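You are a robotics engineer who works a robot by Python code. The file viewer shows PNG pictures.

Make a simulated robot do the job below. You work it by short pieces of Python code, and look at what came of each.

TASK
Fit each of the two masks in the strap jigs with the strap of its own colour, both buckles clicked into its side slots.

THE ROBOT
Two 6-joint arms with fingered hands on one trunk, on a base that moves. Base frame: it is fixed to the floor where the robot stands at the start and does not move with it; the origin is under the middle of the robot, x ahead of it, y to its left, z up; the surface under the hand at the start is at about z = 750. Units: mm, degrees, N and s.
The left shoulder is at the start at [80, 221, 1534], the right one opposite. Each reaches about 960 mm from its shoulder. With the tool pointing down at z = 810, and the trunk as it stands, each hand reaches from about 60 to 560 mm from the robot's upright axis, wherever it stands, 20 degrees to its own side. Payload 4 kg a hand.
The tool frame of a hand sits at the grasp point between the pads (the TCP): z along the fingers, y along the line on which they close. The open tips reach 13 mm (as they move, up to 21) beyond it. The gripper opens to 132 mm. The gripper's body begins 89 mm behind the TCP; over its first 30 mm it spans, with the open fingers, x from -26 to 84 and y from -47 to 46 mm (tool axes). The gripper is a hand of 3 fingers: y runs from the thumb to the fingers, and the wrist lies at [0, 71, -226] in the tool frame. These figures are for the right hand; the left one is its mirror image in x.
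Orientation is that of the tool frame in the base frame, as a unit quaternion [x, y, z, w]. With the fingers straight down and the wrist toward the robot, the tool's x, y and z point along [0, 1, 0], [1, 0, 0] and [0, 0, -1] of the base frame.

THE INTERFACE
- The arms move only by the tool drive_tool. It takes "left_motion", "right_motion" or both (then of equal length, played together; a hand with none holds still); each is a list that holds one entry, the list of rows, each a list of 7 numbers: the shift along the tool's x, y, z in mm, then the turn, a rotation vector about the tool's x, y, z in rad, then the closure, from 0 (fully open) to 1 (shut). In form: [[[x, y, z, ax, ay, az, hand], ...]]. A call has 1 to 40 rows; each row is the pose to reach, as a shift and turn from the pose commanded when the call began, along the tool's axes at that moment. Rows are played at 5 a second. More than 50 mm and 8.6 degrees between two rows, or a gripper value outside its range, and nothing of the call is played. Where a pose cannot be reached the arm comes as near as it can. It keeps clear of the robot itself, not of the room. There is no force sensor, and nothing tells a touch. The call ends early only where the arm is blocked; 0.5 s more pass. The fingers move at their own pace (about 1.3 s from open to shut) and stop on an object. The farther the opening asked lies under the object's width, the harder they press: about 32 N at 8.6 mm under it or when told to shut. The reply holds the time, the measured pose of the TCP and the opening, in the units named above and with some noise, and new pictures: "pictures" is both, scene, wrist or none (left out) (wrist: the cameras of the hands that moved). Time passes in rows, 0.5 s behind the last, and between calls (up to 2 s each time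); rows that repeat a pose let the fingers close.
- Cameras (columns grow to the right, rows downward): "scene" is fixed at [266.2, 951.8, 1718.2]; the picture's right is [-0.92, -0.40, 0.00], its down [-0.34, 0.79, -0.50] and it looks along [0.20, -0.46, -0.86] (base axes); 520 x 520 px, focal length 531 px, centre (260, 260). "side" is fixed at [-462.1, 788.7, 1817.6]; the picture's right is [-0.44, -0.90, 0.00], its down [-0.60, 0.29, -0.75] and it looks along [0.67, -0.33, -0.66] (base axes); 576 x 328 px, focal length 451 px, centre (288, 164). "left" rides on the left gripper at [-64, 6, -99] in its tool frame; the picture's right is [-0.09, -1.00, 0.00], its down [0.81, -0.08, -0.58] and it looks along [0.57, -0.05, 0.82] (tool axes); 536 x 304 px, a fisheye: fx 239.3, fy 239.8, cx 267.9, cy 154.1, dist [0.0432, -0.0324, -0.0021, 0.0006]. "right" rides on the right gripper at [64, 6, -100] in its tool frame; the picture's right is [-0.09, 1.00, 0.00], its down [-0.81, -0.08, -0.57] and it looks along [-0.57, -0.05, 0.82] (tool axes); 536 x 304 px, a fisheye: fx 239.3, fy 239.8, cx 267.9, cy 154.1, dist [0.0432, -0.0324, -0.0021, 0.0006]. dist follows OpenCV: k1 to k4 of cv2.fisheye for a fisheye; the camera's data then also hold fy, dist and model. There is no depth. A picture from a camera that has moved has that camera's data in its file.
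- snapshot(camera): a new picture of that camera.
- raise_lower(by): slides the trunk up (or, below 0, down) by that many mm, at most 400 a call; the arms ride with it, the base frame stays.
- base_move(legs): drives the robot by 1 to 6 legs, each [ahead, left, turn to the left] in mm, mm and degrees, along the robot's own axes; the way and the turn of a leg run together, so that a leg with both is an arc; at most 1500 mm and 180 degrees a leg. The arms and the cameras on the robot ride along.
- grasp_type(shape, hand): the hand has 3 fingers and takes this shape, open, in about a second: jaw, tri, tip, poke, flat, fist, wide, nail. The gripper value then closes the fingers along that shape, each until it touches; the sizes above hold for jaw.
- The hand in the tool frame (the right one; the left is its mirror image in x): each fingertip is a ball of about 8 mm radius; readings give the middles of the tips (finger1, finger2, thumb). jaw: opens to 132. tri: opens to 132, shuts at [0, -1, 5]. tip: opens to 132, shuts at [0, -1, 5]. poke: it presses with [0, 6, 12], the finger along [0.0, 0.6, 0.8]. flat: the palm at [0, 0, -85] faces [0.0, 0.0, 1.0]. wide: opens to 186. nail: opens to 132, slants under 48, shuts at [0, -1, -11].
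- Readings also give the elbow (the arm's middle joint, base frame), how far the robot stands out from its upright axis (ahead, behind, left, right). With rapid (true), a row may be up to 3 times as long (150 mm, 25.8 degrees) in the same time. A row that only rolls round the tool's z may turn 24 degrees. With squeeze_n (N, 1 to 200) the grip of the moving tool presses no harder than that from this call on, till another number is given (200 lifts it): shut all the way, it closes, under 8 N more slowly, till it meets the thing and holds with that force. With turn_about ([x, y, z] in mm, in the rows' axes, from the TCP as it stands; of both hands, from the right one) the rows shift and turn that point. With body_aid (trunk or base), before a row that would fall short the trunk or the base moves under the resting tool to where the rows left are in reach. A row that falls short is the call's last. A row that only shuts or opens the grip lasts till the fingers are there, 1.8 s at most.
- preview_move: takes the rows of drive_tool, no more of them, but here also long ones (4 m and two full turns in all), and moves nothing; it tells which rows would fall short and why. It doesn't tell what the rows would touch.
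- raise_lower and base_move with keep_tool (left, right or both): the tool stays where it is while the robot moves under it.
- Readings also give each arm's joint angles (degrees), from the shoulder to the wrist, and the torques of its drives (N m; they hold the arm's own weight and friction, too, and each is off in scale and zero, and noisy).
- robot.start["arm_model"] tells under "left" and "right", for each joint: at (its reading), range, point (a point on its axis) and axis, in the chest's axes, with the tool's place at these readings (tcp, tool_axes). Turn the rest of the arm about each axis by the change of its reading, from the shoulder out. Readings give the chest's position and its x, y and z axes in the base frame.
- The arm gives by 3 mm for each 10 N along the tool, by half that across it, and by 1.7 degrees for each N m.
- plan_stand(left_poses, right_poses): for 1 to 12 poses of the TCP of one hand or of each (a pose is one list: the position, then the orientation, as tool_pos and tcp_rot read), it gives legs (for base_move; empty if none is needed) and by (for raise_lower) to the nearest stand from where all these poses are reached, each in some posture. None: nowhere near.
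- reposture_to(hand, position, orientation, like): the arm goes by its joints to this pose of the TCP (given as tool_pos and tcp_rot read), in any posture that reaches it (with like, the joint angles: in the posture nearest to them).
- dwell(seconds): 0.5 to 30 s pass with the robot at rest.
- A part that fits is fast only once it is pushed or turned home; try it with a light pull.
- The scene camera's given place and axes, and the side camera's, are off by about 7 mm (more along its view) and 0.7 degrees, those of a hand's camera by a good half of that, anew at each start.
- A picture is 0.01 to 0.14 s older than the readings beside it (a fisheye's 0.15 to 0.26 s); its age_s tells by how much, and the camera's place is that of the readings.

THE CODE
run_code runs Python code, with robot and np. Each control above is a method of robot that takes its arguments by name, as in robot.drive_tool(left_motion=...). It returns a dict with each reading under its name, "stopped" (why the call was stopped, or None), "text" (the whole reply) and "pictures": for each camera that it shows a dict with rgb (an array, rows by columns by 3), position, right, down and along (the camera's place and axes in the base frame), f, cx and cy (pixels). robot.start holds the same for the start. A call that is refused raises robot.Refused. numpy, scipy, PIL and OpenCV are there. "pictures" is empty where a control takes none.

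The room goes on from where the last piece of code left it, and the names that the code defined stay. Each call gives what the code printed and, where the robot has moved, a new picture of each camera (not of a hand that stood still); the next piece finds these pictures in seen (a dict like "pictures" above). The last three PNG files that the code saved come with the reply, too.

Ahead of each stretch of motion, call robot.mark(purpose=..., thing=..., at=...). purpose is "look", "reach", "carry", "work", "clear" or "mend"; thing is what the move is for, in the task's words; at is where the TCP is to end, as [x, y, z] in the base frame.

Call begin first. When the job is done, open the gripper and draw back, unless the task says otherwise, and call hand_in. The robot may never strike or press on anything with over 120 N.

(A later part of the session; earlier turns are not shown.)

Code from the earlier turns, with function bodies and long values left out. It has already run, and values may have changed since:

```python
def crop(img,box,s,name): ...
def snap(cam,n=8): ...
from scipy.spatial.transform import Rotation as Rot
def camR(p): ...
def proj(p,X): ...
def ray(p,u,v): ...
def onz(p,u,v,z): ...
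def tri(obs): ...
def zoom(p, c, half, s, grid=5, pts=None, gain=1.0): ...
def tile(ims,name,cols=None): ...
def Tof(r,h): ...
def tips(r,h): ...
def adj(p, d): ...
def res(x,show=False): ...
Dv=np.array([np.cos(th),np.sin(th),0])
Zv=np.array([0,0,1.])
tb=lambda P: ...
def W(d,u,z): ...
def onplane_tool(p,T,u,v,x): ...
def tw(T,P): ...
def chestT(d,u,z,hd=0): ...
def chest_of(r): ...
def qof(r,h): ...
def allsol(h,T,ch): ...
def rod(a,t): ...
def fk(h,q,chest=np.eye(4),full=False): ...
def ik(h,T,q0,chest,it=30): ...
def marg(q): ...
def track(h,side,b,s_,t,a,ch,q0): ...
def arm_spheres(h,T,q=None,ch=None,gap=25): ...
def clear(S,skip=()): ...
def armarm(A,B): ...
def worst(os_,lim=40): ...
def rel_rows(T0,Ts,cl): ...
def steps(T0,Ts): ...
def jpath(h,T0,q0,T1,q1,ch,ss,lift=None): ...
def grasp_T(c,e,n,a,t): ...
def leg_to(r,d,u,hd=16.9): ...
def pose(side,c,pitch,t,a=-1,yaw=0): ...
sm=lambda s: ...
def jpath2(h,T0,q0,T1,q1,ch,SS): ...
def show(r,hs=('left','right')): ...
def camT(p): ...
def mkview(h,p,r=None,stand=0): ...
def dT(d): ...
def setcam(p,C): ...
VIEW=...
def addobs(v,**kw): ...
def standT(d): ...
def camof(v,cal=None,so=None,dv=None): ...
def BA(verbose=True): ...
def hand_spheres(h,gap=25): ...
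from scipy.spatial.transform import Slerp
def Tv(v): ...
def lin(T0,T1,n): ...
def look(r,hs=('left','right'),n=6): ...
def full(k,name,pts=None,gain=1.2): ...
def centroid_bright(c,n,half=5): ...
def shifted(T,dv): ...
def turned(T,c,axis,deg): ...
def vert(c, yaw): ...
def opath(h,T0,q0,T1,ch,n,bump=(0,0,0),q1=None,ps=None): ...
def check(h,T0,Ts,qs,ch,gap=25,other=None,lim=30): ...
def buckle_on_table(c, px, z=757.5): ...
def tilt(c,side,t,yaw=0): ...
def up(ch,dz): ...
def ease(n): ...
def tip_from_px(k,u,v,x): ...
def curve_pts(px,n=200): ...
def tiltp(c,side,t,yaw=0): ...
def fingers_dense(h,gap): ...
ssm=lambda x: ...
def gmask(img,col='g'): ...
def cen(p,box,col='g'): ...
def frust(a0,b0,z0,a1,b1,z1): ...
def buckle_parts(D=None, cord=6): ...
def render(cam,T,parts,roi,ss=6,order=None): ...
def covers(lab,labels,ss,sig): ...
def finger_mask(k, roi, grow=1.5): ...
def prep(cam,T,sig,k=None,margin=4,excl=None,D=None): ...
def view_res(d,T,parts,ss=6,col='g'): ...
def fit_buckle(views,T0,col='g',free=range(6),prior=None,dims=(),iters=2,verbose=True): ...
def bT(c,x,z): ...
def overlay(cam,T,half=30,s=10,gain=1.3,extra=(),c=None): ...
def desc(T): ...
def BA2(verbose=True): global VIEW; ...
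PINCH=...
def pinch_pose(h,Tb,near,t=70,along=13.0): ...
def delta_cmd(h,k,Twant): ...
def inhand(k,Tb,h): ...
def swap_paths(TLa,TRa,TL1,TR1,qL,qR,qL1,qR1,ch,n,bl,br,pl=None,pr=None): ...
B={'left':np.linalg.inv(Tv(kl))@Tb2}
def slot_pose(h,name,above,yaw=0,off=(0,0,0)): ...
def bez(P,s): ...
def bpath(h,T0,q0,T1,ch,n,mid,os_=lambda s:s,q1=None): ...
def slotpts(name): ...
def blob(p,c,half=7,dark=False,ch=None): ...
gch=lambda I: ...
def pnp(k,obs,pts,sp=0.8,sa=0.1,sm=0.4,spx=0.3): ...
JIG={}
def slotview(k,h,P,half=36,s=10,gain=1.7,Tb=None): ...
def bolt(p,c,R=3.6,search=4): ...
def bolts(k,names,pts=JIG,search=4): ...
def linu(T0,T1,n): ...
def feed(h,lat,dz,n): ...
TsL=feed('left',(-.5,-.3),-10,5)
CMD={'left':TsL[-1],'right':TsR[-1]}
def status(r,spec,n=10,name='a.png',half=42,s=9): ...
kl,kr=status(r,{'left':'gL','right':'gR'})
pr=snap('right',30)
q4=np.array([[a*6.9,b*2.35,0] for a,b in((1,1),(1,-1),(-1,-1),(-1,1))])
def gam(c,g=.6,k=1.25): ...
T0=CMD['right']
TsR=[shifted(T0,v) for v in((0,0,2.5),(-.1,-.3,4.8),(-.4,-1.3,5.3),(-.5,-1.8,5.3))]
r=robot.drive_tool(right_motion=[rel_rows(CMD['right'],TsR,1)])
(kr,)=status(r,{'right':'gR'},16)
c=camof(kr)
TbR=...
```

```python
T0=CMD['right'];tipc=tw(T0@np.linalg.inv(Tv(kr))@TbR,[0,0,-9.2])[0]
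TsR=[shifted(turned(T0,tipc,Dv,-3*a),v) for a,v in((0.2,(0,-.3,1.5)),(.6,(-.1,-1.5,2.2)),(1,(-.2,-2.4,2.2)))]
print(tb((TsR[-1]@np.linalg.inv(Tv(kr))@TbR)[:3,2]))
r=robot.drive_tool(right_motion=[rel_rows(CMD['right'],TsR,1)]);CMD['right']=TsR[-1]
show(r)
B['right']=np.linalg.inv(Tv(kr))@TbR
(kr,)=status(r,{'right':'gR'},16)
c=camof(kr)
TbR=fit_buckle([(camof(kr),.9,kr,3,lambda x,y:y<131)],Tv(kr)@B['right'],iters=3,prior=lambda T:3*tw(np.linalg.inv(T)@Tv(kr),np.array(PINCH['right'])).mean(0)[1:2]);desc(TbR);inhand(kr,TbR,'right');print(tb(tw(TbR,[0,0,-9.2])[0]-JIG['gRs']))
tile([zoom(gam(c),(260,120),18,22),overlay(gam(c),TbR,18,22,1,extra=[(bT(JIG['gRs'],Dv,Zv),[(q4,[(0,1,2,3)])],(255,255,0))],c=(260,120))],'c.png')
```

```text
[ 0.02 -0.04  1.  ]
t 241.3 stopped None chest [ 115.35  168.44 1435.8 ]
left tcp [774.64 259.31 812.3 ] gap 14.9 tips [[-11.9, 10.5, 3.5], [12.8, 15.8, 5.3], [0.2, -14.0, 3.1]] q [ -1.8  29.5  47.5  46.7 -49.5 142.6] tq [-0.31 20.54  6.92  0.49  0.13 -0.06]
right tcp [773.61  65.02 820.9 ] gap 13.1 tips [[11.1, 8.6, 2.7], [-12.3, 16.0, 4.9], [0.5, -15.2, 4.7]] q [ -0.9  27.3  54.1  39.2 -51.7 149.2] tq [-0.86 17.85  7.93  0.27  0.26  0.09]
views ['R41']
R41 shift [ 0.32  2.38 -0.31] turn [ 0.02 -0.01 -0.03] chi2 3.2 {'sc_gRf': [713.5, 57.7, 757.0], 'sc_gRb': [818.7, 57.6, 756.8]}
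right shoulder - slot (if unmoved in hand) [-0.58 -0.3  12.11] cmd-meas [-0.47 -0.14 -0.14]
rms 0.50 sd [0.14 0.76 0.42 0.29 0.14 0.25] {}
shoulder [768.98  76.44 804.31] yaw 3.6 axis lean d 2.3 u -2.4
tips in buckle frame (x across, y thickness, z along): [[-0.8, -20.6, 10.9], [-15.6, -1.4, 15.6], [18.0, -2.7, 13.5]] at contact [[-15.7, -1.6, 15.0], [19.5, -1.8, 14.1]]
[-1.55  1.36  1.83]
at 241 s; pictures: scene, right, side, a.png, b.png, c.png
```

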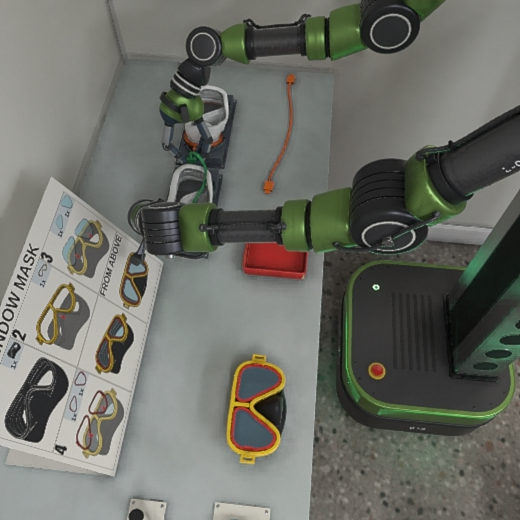

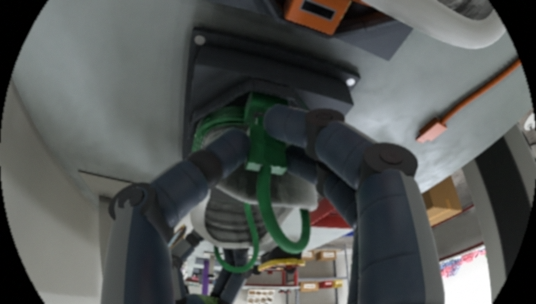

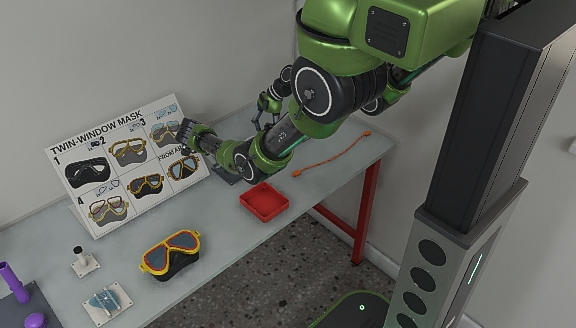

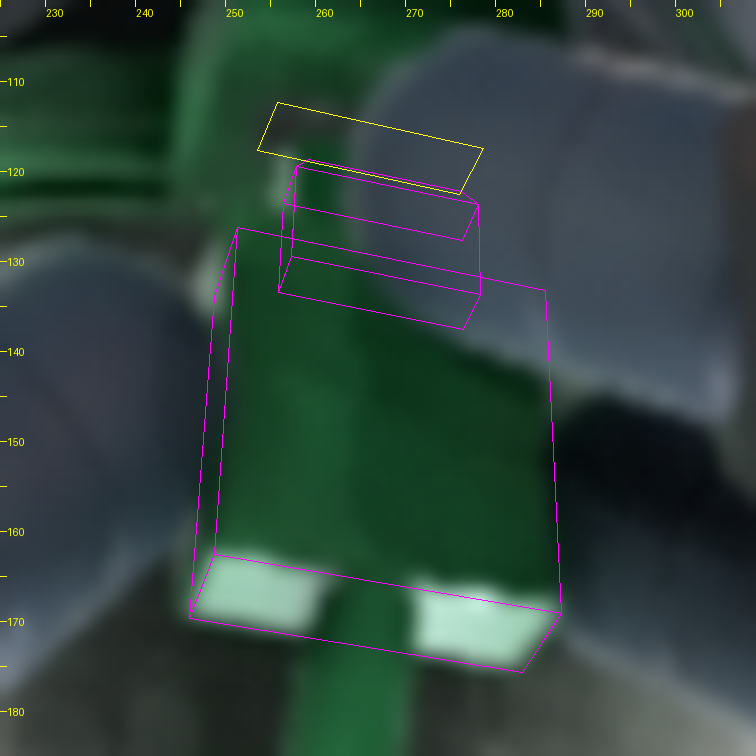

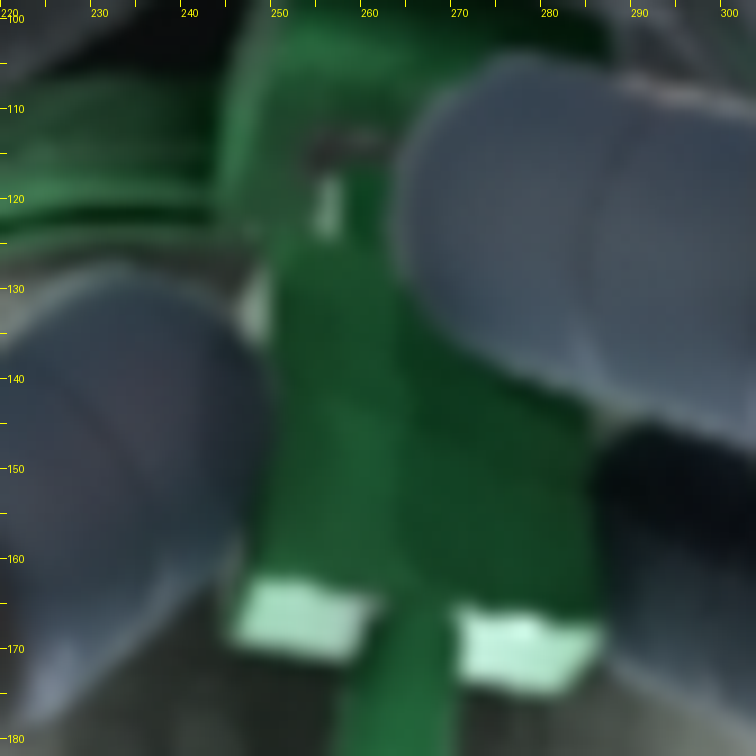

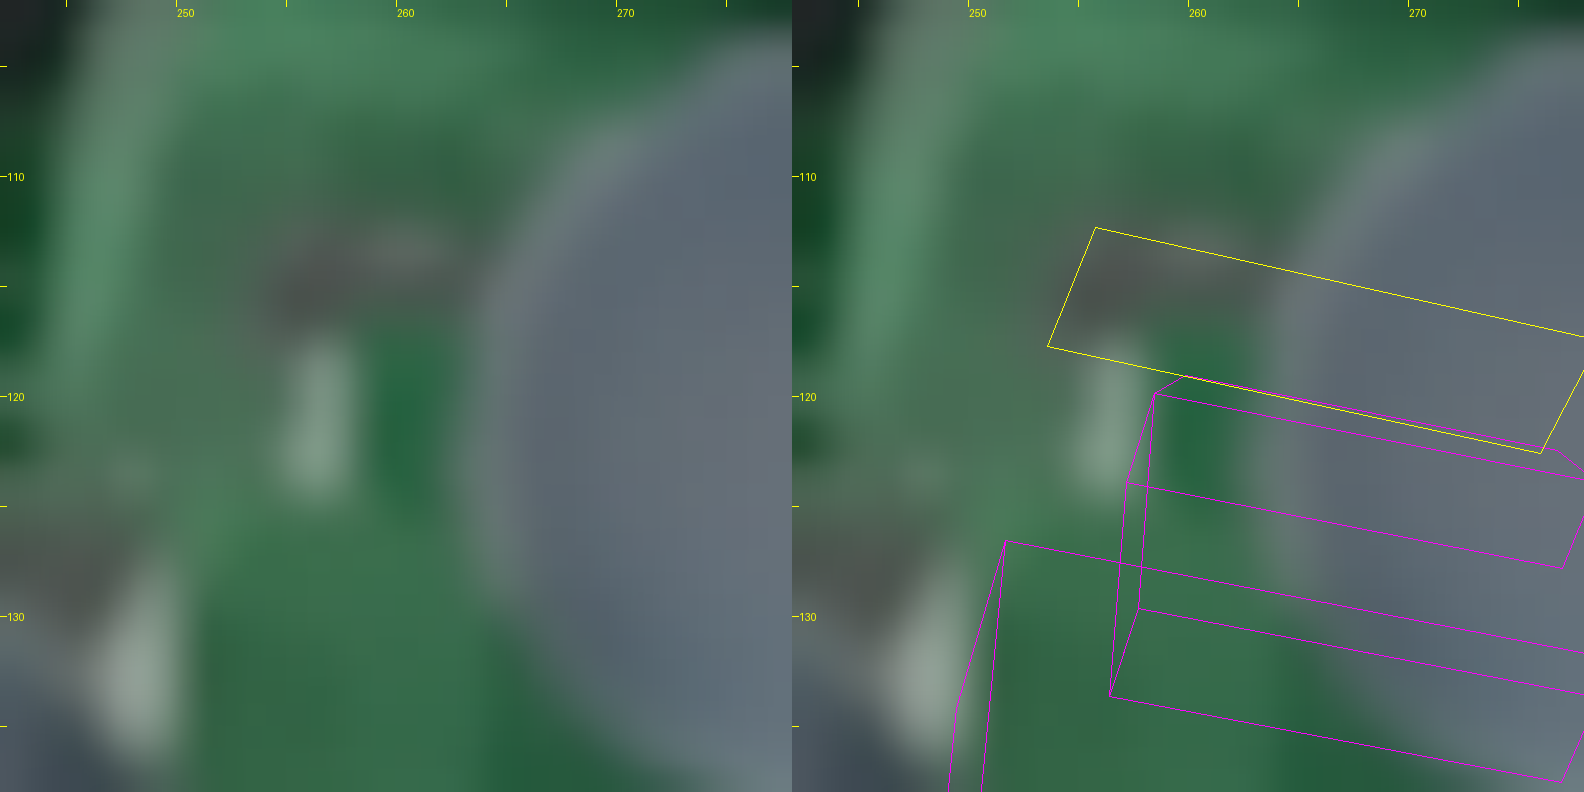

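```python
B['right']=np.linalg.inv(Tv(kr))@shifted(Tv(kr)@B['right'],(0,-.8,-.4))
TsR=feed('right',(.2,0),-8.5,5)
robot.mark(purpose='work',thing='right buckle of the green strap into its slot',at=[float(x) for x in TsR[-1][:3,3]])
r=robot.drive_tool(right_motion=[rel_rows(CMD['right'],TsR,1)]);CMD['right']=TsR[-1]
show(r)
(kr,)=status(r,{'right':'gR'},16)
c=camof(kr)
tile([zoom(gam(c),(260,120),18,22)],'c.png')
```

```text
t 242.7 stopped None chest [ 113.4   169.24 1435.1 ]
left tcp [774.13 259.36 812.5 ] gap 15.1 tips [[-11.9, 10.5, 3.5], [12.8, 15.8, 5.3], [0.2, -14.0, 3.1]] q [ -1.8  29.7  47.2  46.8 -49.4 142.5] tq [-0.58 20.6   6.57  0.52  0.21 -0.09]
right tcp [773.62  65.75 815.2 ] gap 13.1 tips [[11.1, 8.6, 2.7], [-12.3, 16.0, 4.9], [0.1, -13.7, 2.8]] q [ -0.9  27.8  52.2  40.1 -50.7 148.1] tq [-0.08 15.48  5.21 -0.31  0.57 -0.33]
views ['R42']
R42 shift [0.61 1.61 1.1 ] turn [-0.01 -0.01  0.02] chi2 3.2 {'sc_gRf': [713.6, 57.7, 756.9], 'sc_gRb': [818.6, 57.6, 756.9]}
right shoulder - slot (if unmoved in hand) [-0.92 -1.61  7.29] cmd-meas [ 0.06  0.38 -4.21]
at 243 s; pictures: scene, right, side, a.png, b.png, c.png
```

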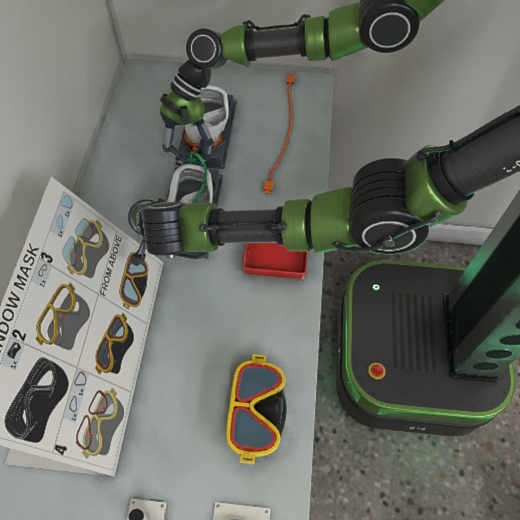

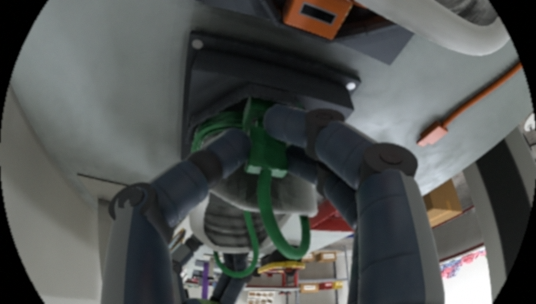

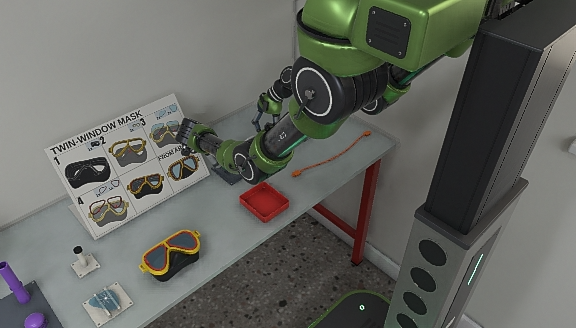

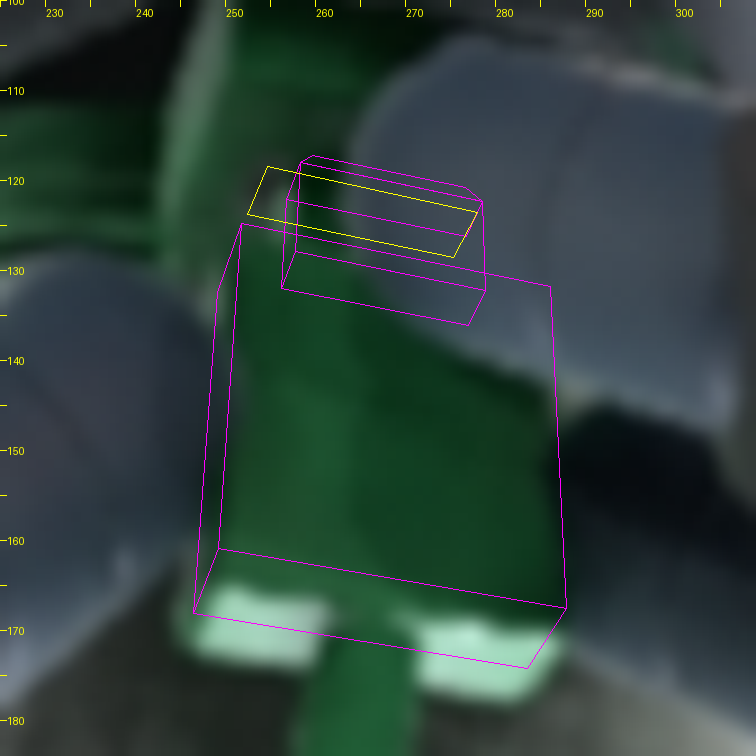

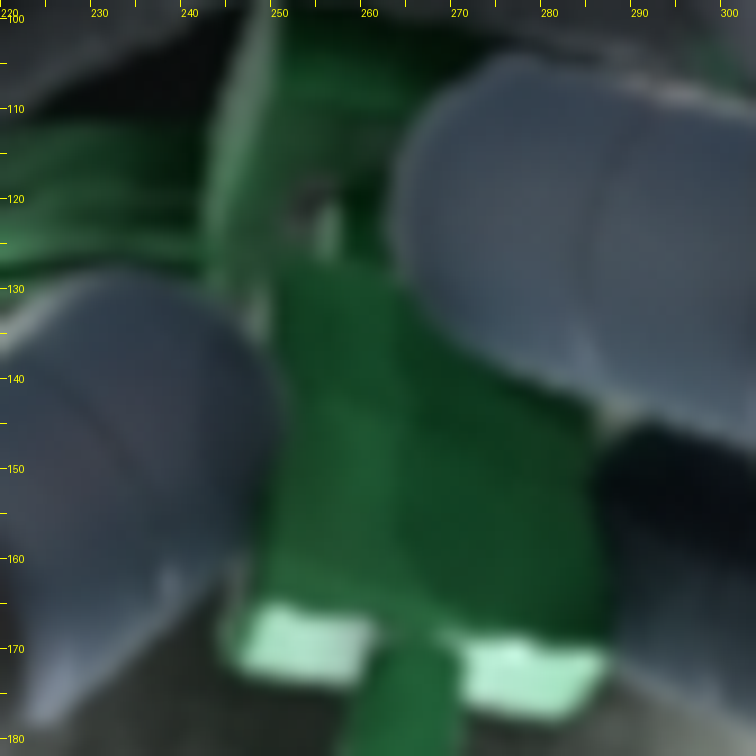

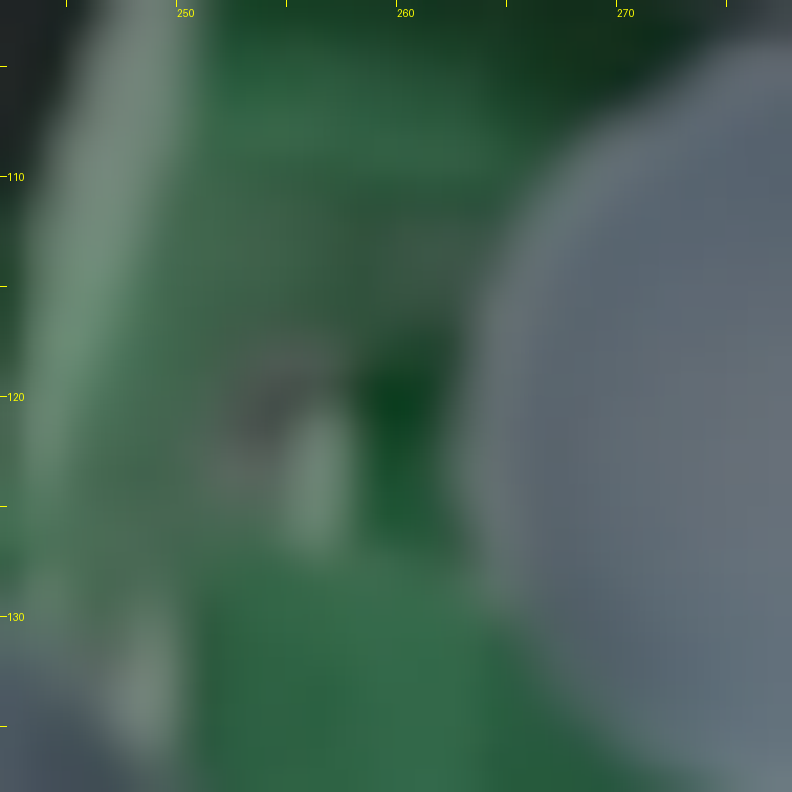

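```python
T0=CMD['right'];TsR=[shifted(T0,v) for v in((0,0,3),(.3,.3,5.5),(1.0,1.0,6.0),(1.0,1.0,4.8),(1,1,3.3),(1,1,1.8),(1,1,.5))]
robot.mark(purpose='mend',thing='right buckle of the green strap, re-aimed at its slot',at=[float(x) for x in TsR[-1][:3,3]])
r=robot.drive_tool(right_motion=[rel_rows(CMD['right'],TsR,1)]);CMD['right']=TsR[-1]
show(r)
(kr,)=status(r,{'right':'gR'},16)
c=camof(kr)
tile([zoom(gam(c),(260,120),18,22)],'c.png')
```

```text
t 244.6 stopped None chest [ 114.76  167.89 1435.6 ]
left tcp [774.54 259.34 812.3 ] gap 15.0 tips [[-11.9, 10.5, 3.5], [12.8, 15.8, 5.3], [0.2, -14.0, 3.1]] q [ -1.8  29.6  47.5  46.7 -49.5 142.6] tq [-1.72 19.75  6.67  0.52  0.22 -0.05]
right tcp [773.78  65.91 812.7 ] gap 12.9 tips [[11.1, 8.6, 2.7], [-12.3, 16.0, 4.9], [-0.2, -14.8, 3.6]] q [ -1.1  28.   51.6  40.1 -50.2 147.9] tq [-0.2  19.3   7.35  0.37  0.53 -0.05]
views ['R43']
R43 shift [1.11 1.98 0.95] turn [ 0.   -0.01  0.  ] chi2 3.2 {'sc_gRf': [713.6, 57.7, 756.9], 'sc_gRb': [818.6, 57.6, 756.9]}
right shoulder - slot (if unmoved in hand) [ 0.21 -0.37  4.52] cmd-meas [-0.07  0.13 -0.95]
at 245 s; pictures: scene, side, a.png, b.png, c.png
```

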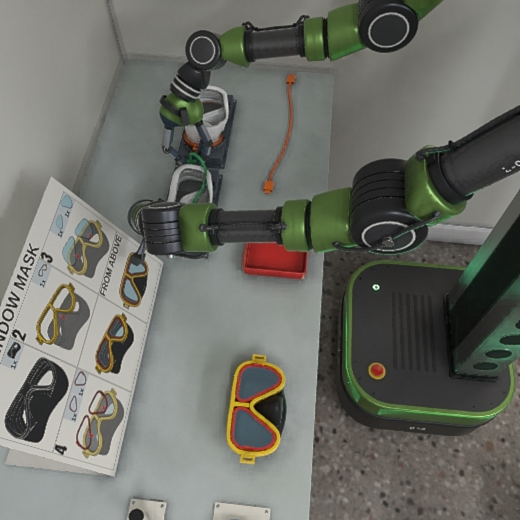

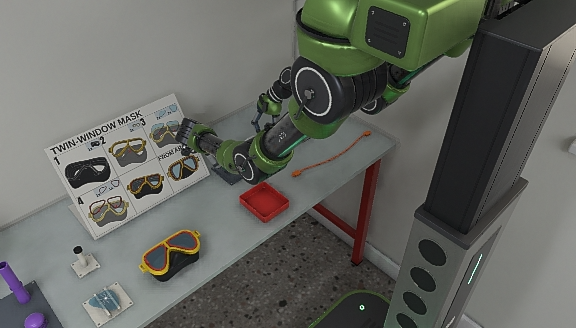

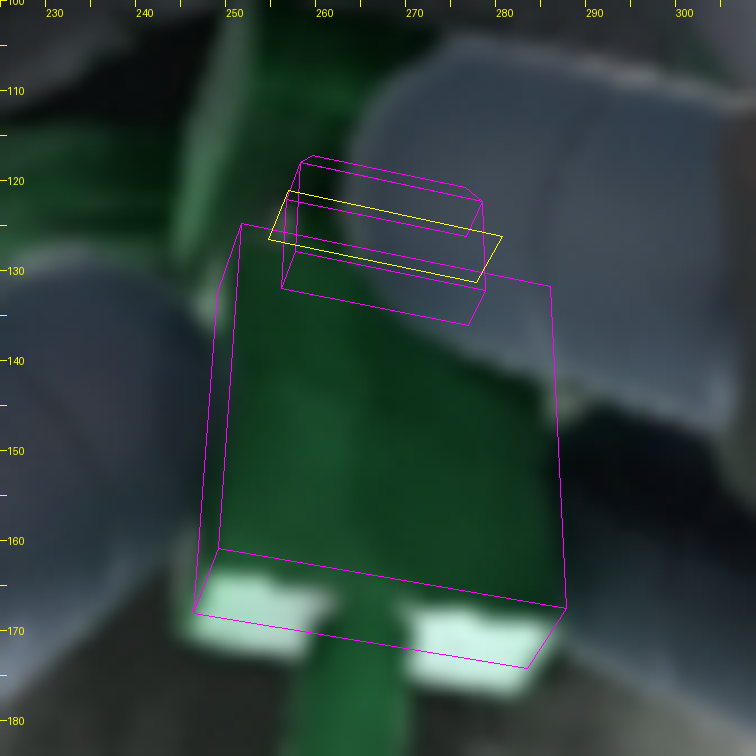

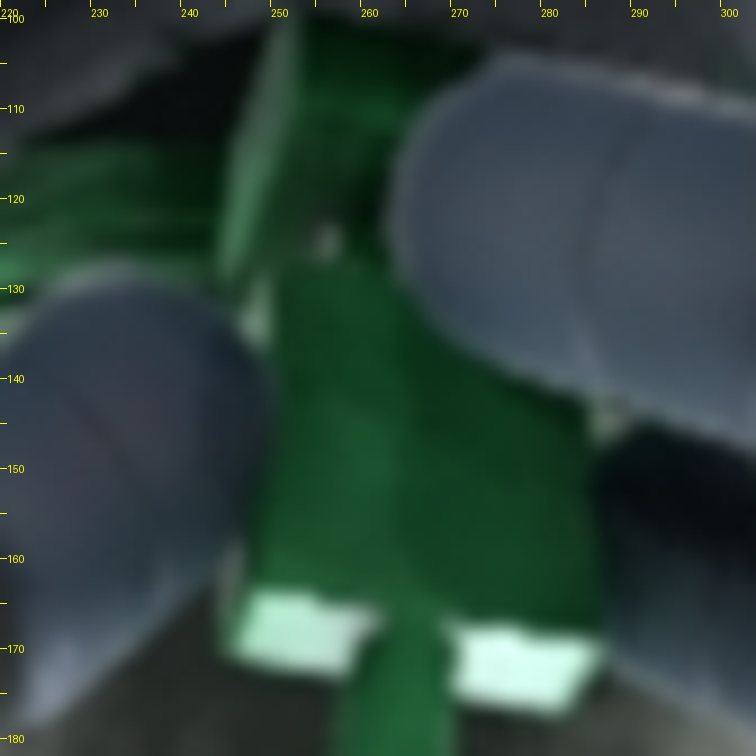

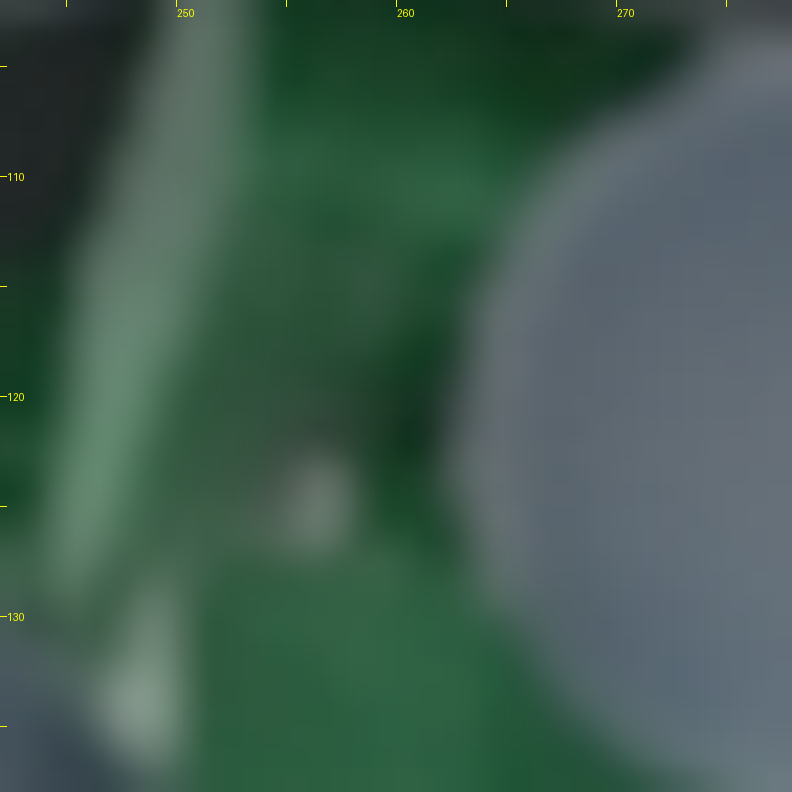

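```python
TsL=[shifted(CMD['left'],(0,0,-z)) for z in(0,.5,2,4,6,8,9.5,9.5)];TsR=[shifted(CMD['right'],(0,0,-z)) for z in(0,1,3,5.2,7.4,9.5,11,11)]
robot.mark(purpose='work',thing='green strap buckles pressed home',at=[float(x) for x in TsL[-1][:3,3]])
r=robot.drive_tool(left_motion=[rel_rows(CMD['left'],TsL,1)],right_motion=[rel_rows(CMD['right'],TsR,1)],squeeze_n=14);CMD={'left':TsL[-1],'right':TsR[-1]}
show(r)
kl,kr=status(r,{'left':'gL','right':'gR'})
```

```text
t 246.4 stopped None chest [ 112.42  168.08 1436.9 ]
left tcp [774.89 257.04 806.3 ] gap 14.0 tips [[-12.4, 2.4, 0.9], [12.0, 16.8, 4.7], [0.4, -13.6, 1.7]] q [ -1.9  30.8  44.   48.4 -48.  140.5] tq [ 1.56 17.68  4.88 -1.04  0.85 -0.67]
right tcp [775.71  67.1  806.  ] gap 11.8 tips [[11.6, 3.1, 0.9], [-12.3, 16.0, 4.9], [-0.8, -13.1, 2.7]] q [ -1.1  29.1  48.3  41.4 -48.5 146. ] tq [ 1.45 15.11  4.6  -1.08  0.79 -0.66]
views ['L44', 'R44']
L44 shift [-0.56  1.53  1.34] turn [-0.05  0.02 -0.07] chi2 10.2 {'sc_gLf': [713.8, 270.3, 756.8], 'sc_gLb': [818.5, 270.6, 756.8]}
left shoulder - slot (if unmoved in hand) [-0.01 -1.37 -1.77] cmd-meas [-1.19  2.3  -5.53]
R44 shift [0.03 1.65 0.98] turn [-0.01 -0.   -0.02] chi2 3.0 {'sc_gRf': [713.6, 57.7, 756.9], 'sc_gRb': [818.7, 57.6, 756.8]}
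right shoulder - slot (if unmoved in hand) [ 0.48  0.55 -2.02] cmd-meas [-0.29 -0.72 -5.39]
at 246 s; pictures: scene, right, left, side, a.png, b.png
```

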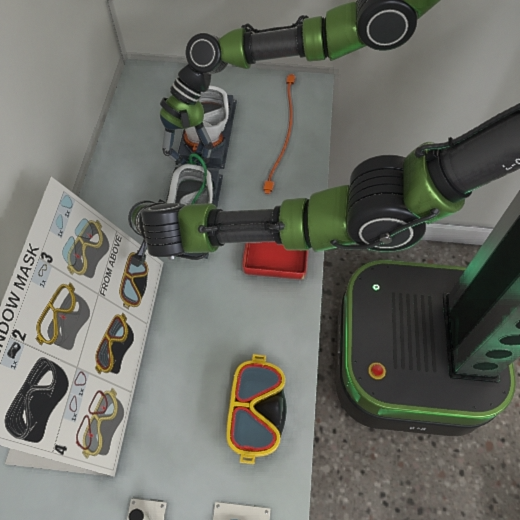

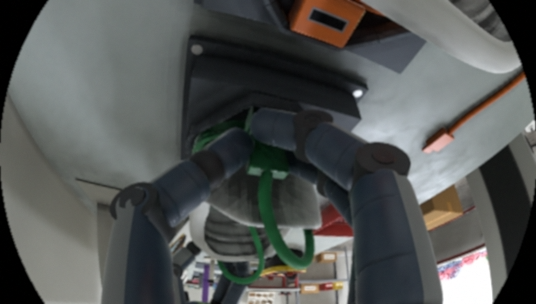

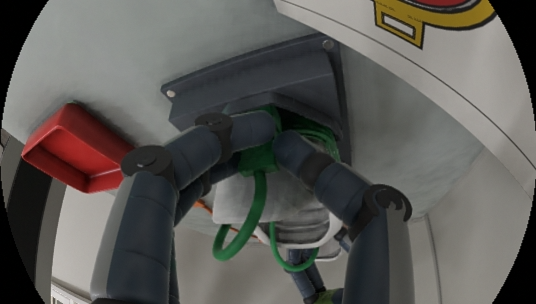

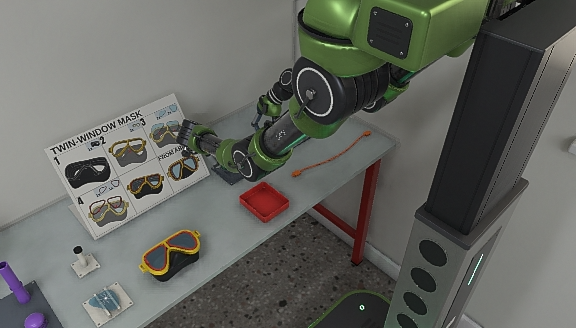

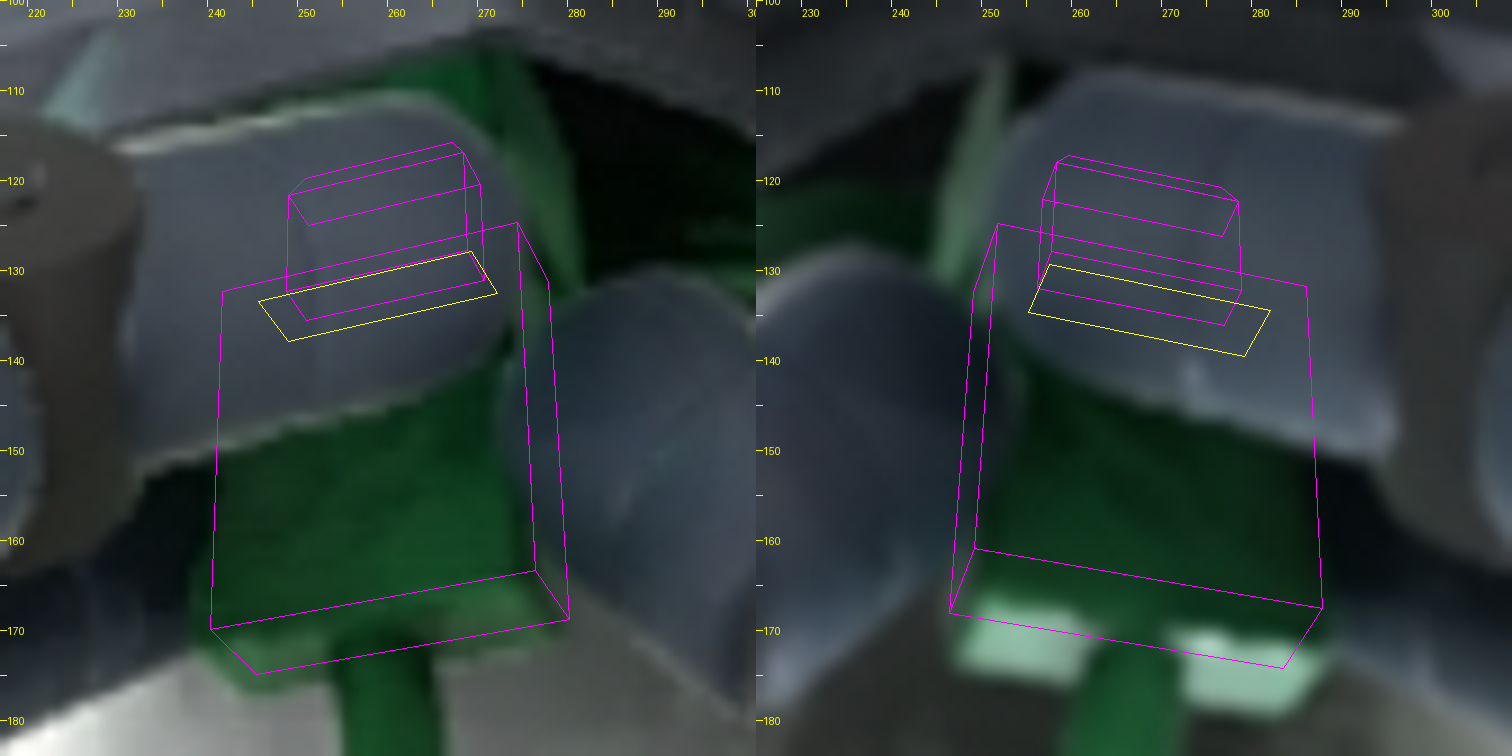

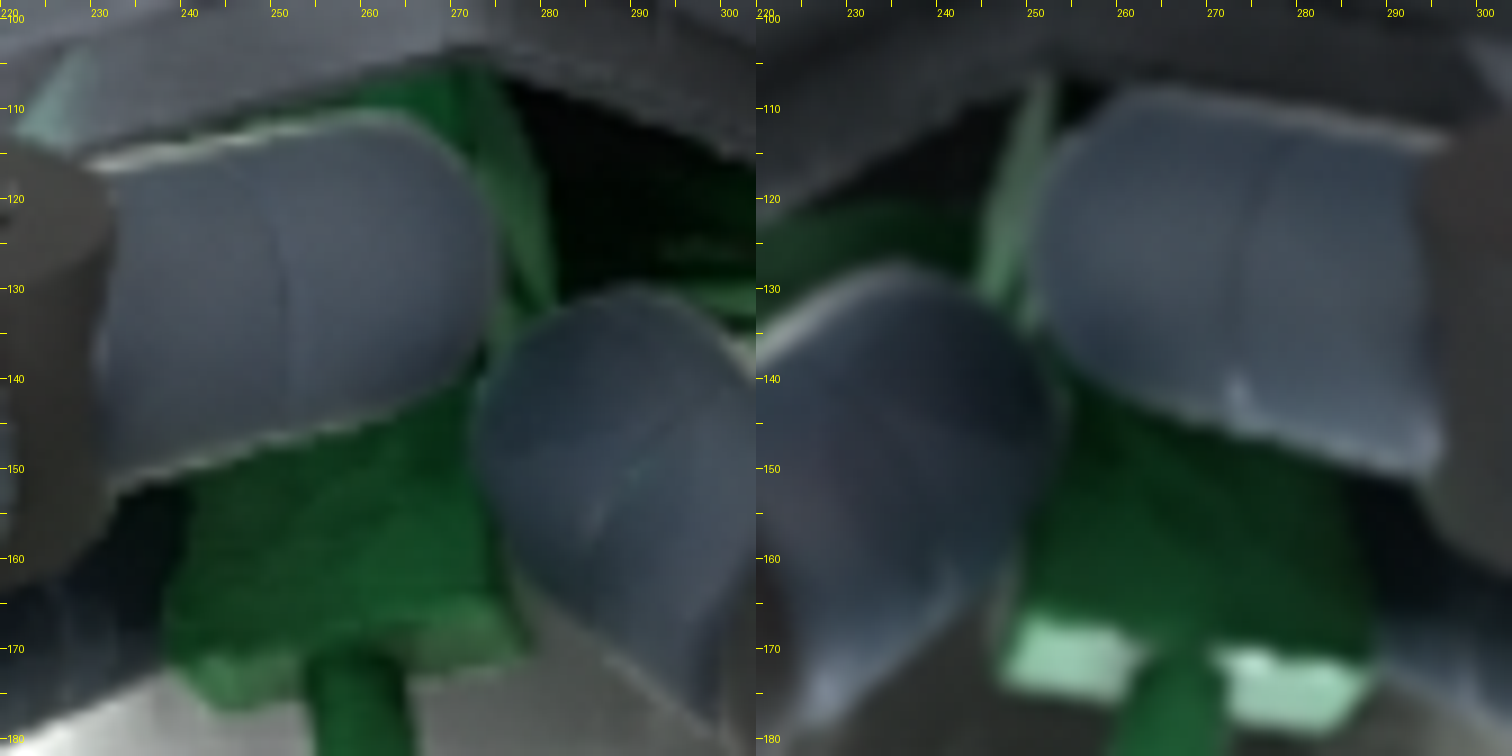

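```python
def seated(ks,sls,name='a.png',col='g',half=42,s=9):
    ims=[]
    for k,sl in zip(ks,sls):
        Ts_=bT(JIG[sl+'s'],Dv,Zv);ims.append(overlay(gam(camof(k)),Ts_,half,s,1))
        T=fit_buckle([(camof(k),.55 if k[0]=='L' else .9,k,3,lambda x,y:y<proj(camof(k),tw(Ts_,[0,0,11]))[0][1])],Ts_,col=col,free=(0,2),iters=2,verbose=False);print(k,'height over seat',tb(T[:3,3]-Ts_[:3,3]))
    tile(ims,name)
seated((kl,kr),('gL','gR'))
```

```text
L44 height over seat [-0.59 -0.    0.07]
R44 height over seat [ 0.28 -0.    0.49]
at 246 s; pictures: a.png
```

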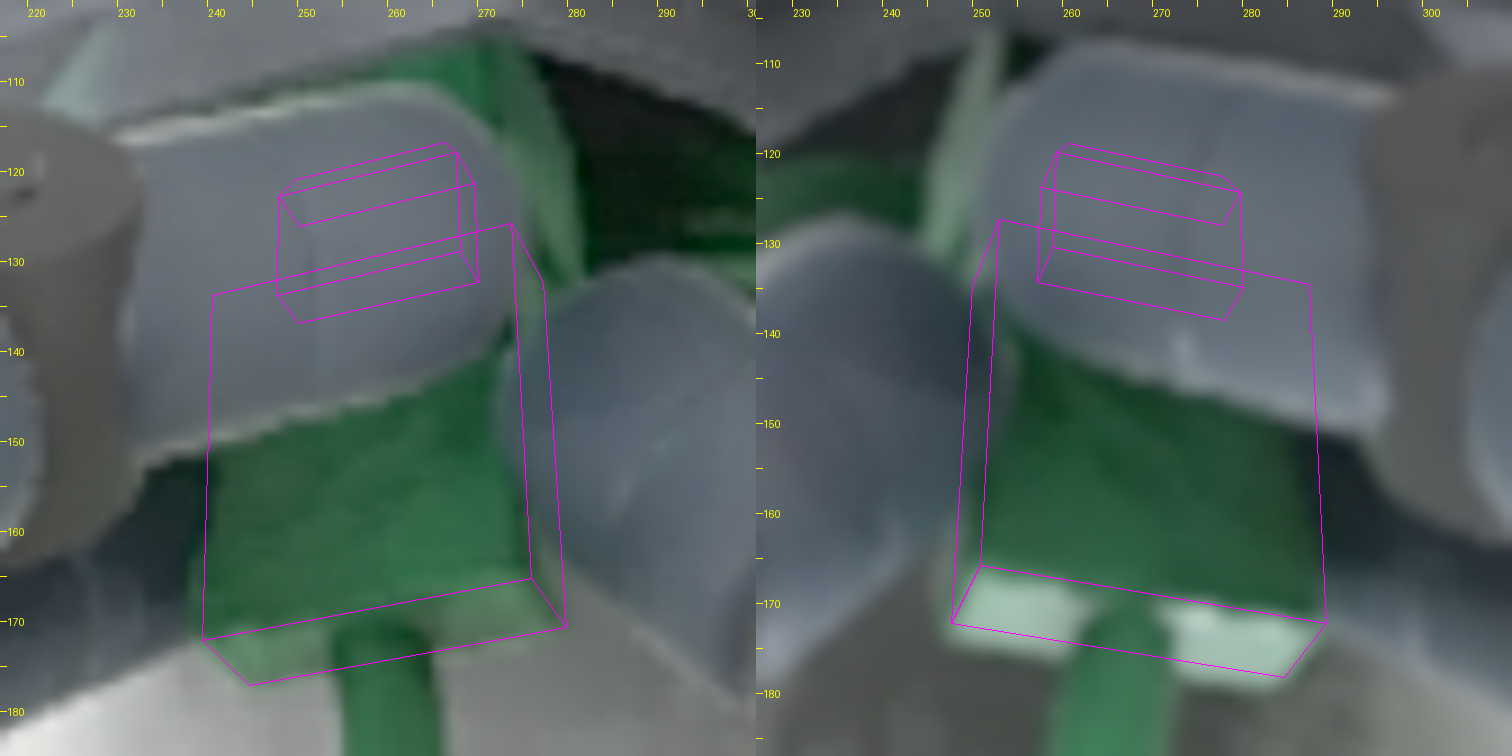

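```python
TsL=[shifted(CMD['left'],(0,0,z)) for z in(3,6,8,9.5)];TsR=[shifted(CMD['right'],(0,0,z)) for z in(3,6,8,9.5)]
robot.mark(purpose='work',thing='light pull on the green strap buckles',at=[float(x) for x in TsL[-1][:3,3]])
r=robot.drive_tool(left_motion=[rel_rows(CMD['left'],TsL,1)],right_motion=[rel_rows(CMD['right'],TsR,1)]);CMD={'left':TsL[-1],'right':TsR[-1]}
show(r)
kl,kr=status(r,{'left':'gL','right':'gR'});seated((kl,kr),('gL','gR'))
```

```text
t 247.6 stopped None chest [ 116.71  167.09 1436.1 ]
left tcp [772.39 258.11 813.4 ] gap 13.9 tips [[-12.4, 2.4, 0.9], [12.0, 16.8, 4.7], [0.4, -12.9, 3.2]] q [ -2.   29.5  47.5  46.7 -49.4 142.8] tq [ 0.42 20.25  8.26 -0.04  0.35 -0.24]
right tcp [772.13  68.39 811.9 ] gap 11.7 tips [[11.6, 3.1, 0.9], [-12.3, 16.0, 4.9], [-0.8, -13.1, 2.7]] q [ -1.2  27.8  51.5  40.2 -50.  147.8] tq [ 2.   18.38  8.15 -0.42  0.34 -0.26]
views ['L45', 'R45']
L45 shift [ 1.15  1.7  -0.29] turn [-0.01  0.   -0.05] chi2 1.5 {'sc_gLf': [713.8, 270.3, 756.8], 'sc_gLb': [818.5, 270.6, 756.8]}
left shoulder - slot (if unmoved in hand) [ 0.01 -0.73  2.2 ] cmd-meas [-1.29  1.7   0.  ]
R45 shift [ 1.31  1.27 -0.53] turn [0.01 0.   0.  ] chi2 1.4 {'sc_gRf': [713.5, 57.7, 756.9], 'sc_gRb': [818.7, 57.6, 756.9]}
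right shoulder - slot (if unmoved in hand) [-0.41  0.37  1.6 ] cmd-meas [ 0.56 -0.6   0.47]
L45 height over seat [-2.93  0.   -0.15]
R45 height over seat [-0.4   0.   -1.16]
at 248 s; pictures: scene, right, left, side, b.png, a.png
```

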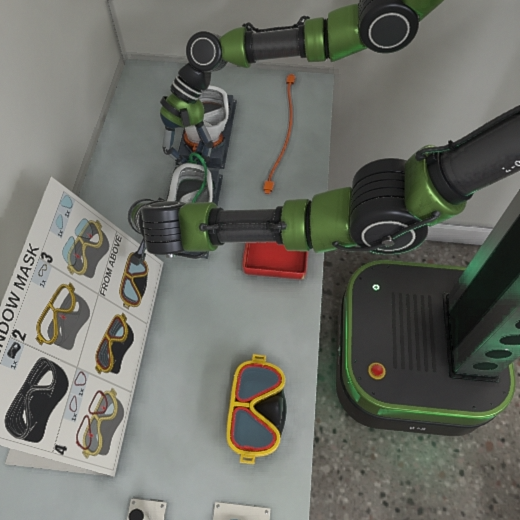

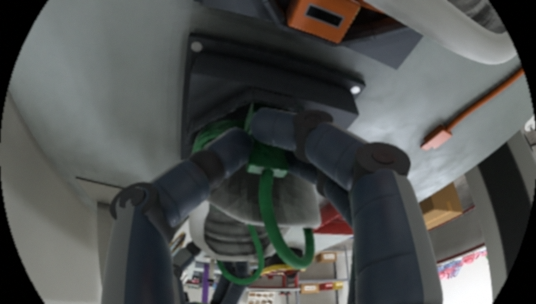

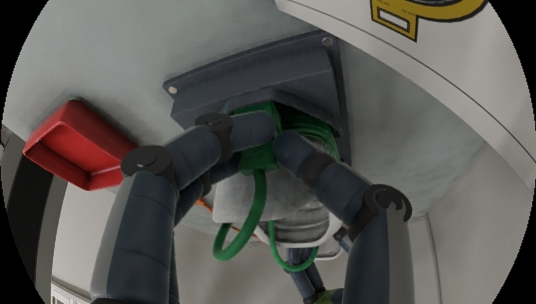

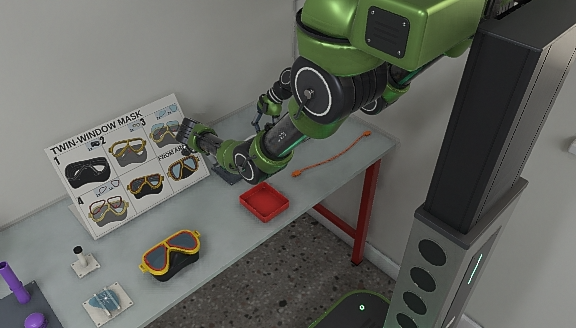

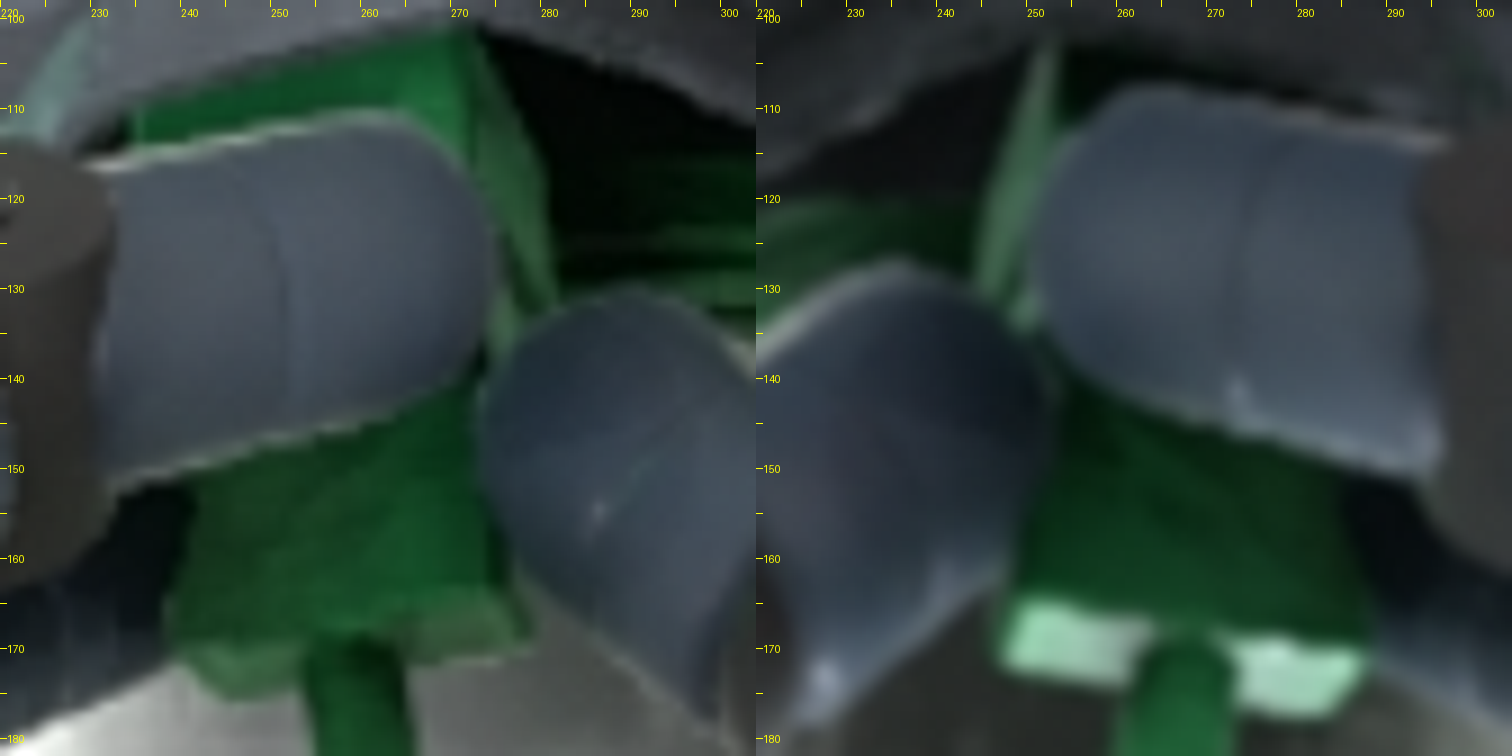

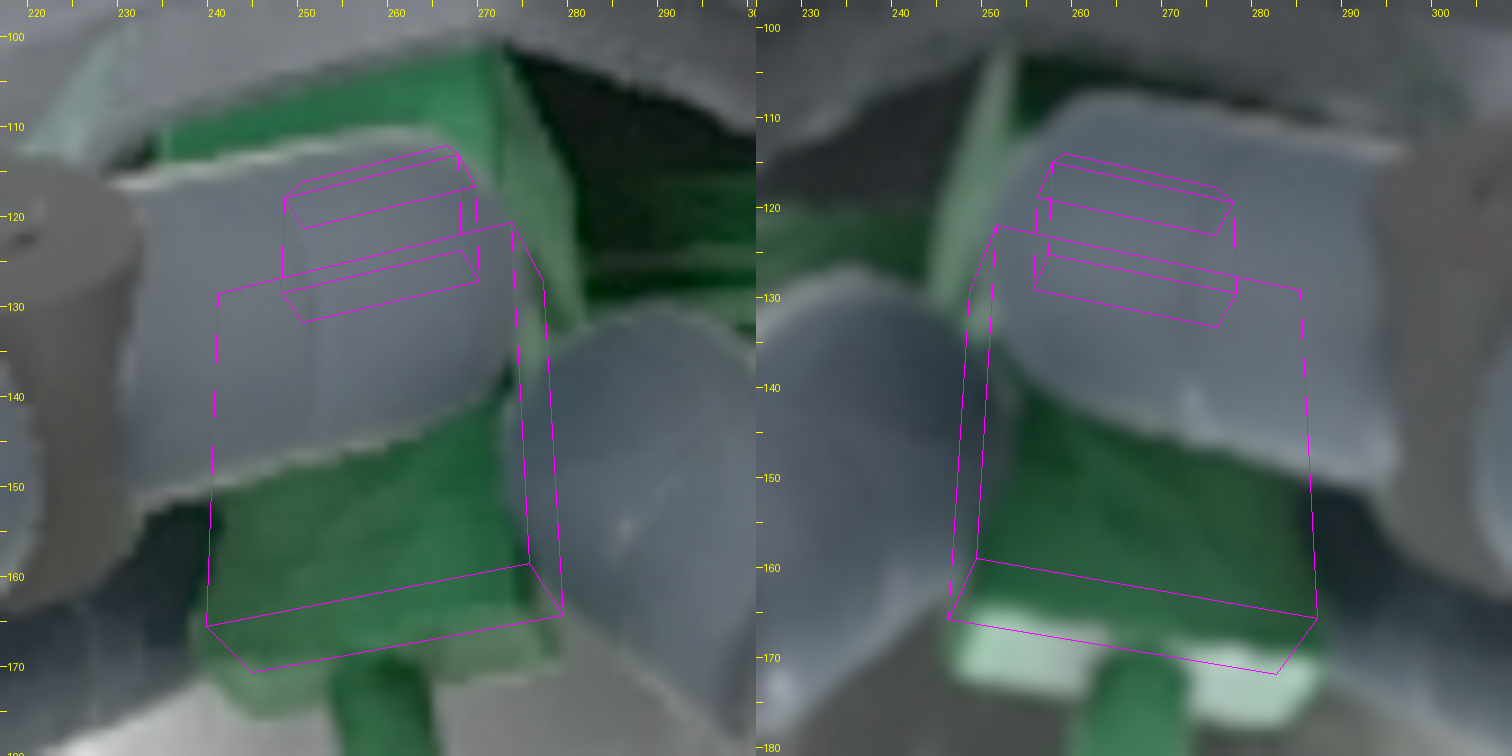

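```python
from skimage.registration import phase_cross_correlation if False else None
```

```text
Traceback (most recent call last):
  File "code105", line 1
    from skimage.registration import phase_cross_correlation if False else None
                                                             ^^
SyntaxError: invalid syntax
at 248 s; pictures: none, as the robot has not moved
```

```python
ims=[]
for a,b in(('L44','L45'),('R44','R45')):
    for k in(a,b):ims.append(zoom(gam(camof(k)),(265,170),(100,85),4,grid=10))
tile(ims,'a.png',2)
```

```text
at 248 s; pictures: a.png
```

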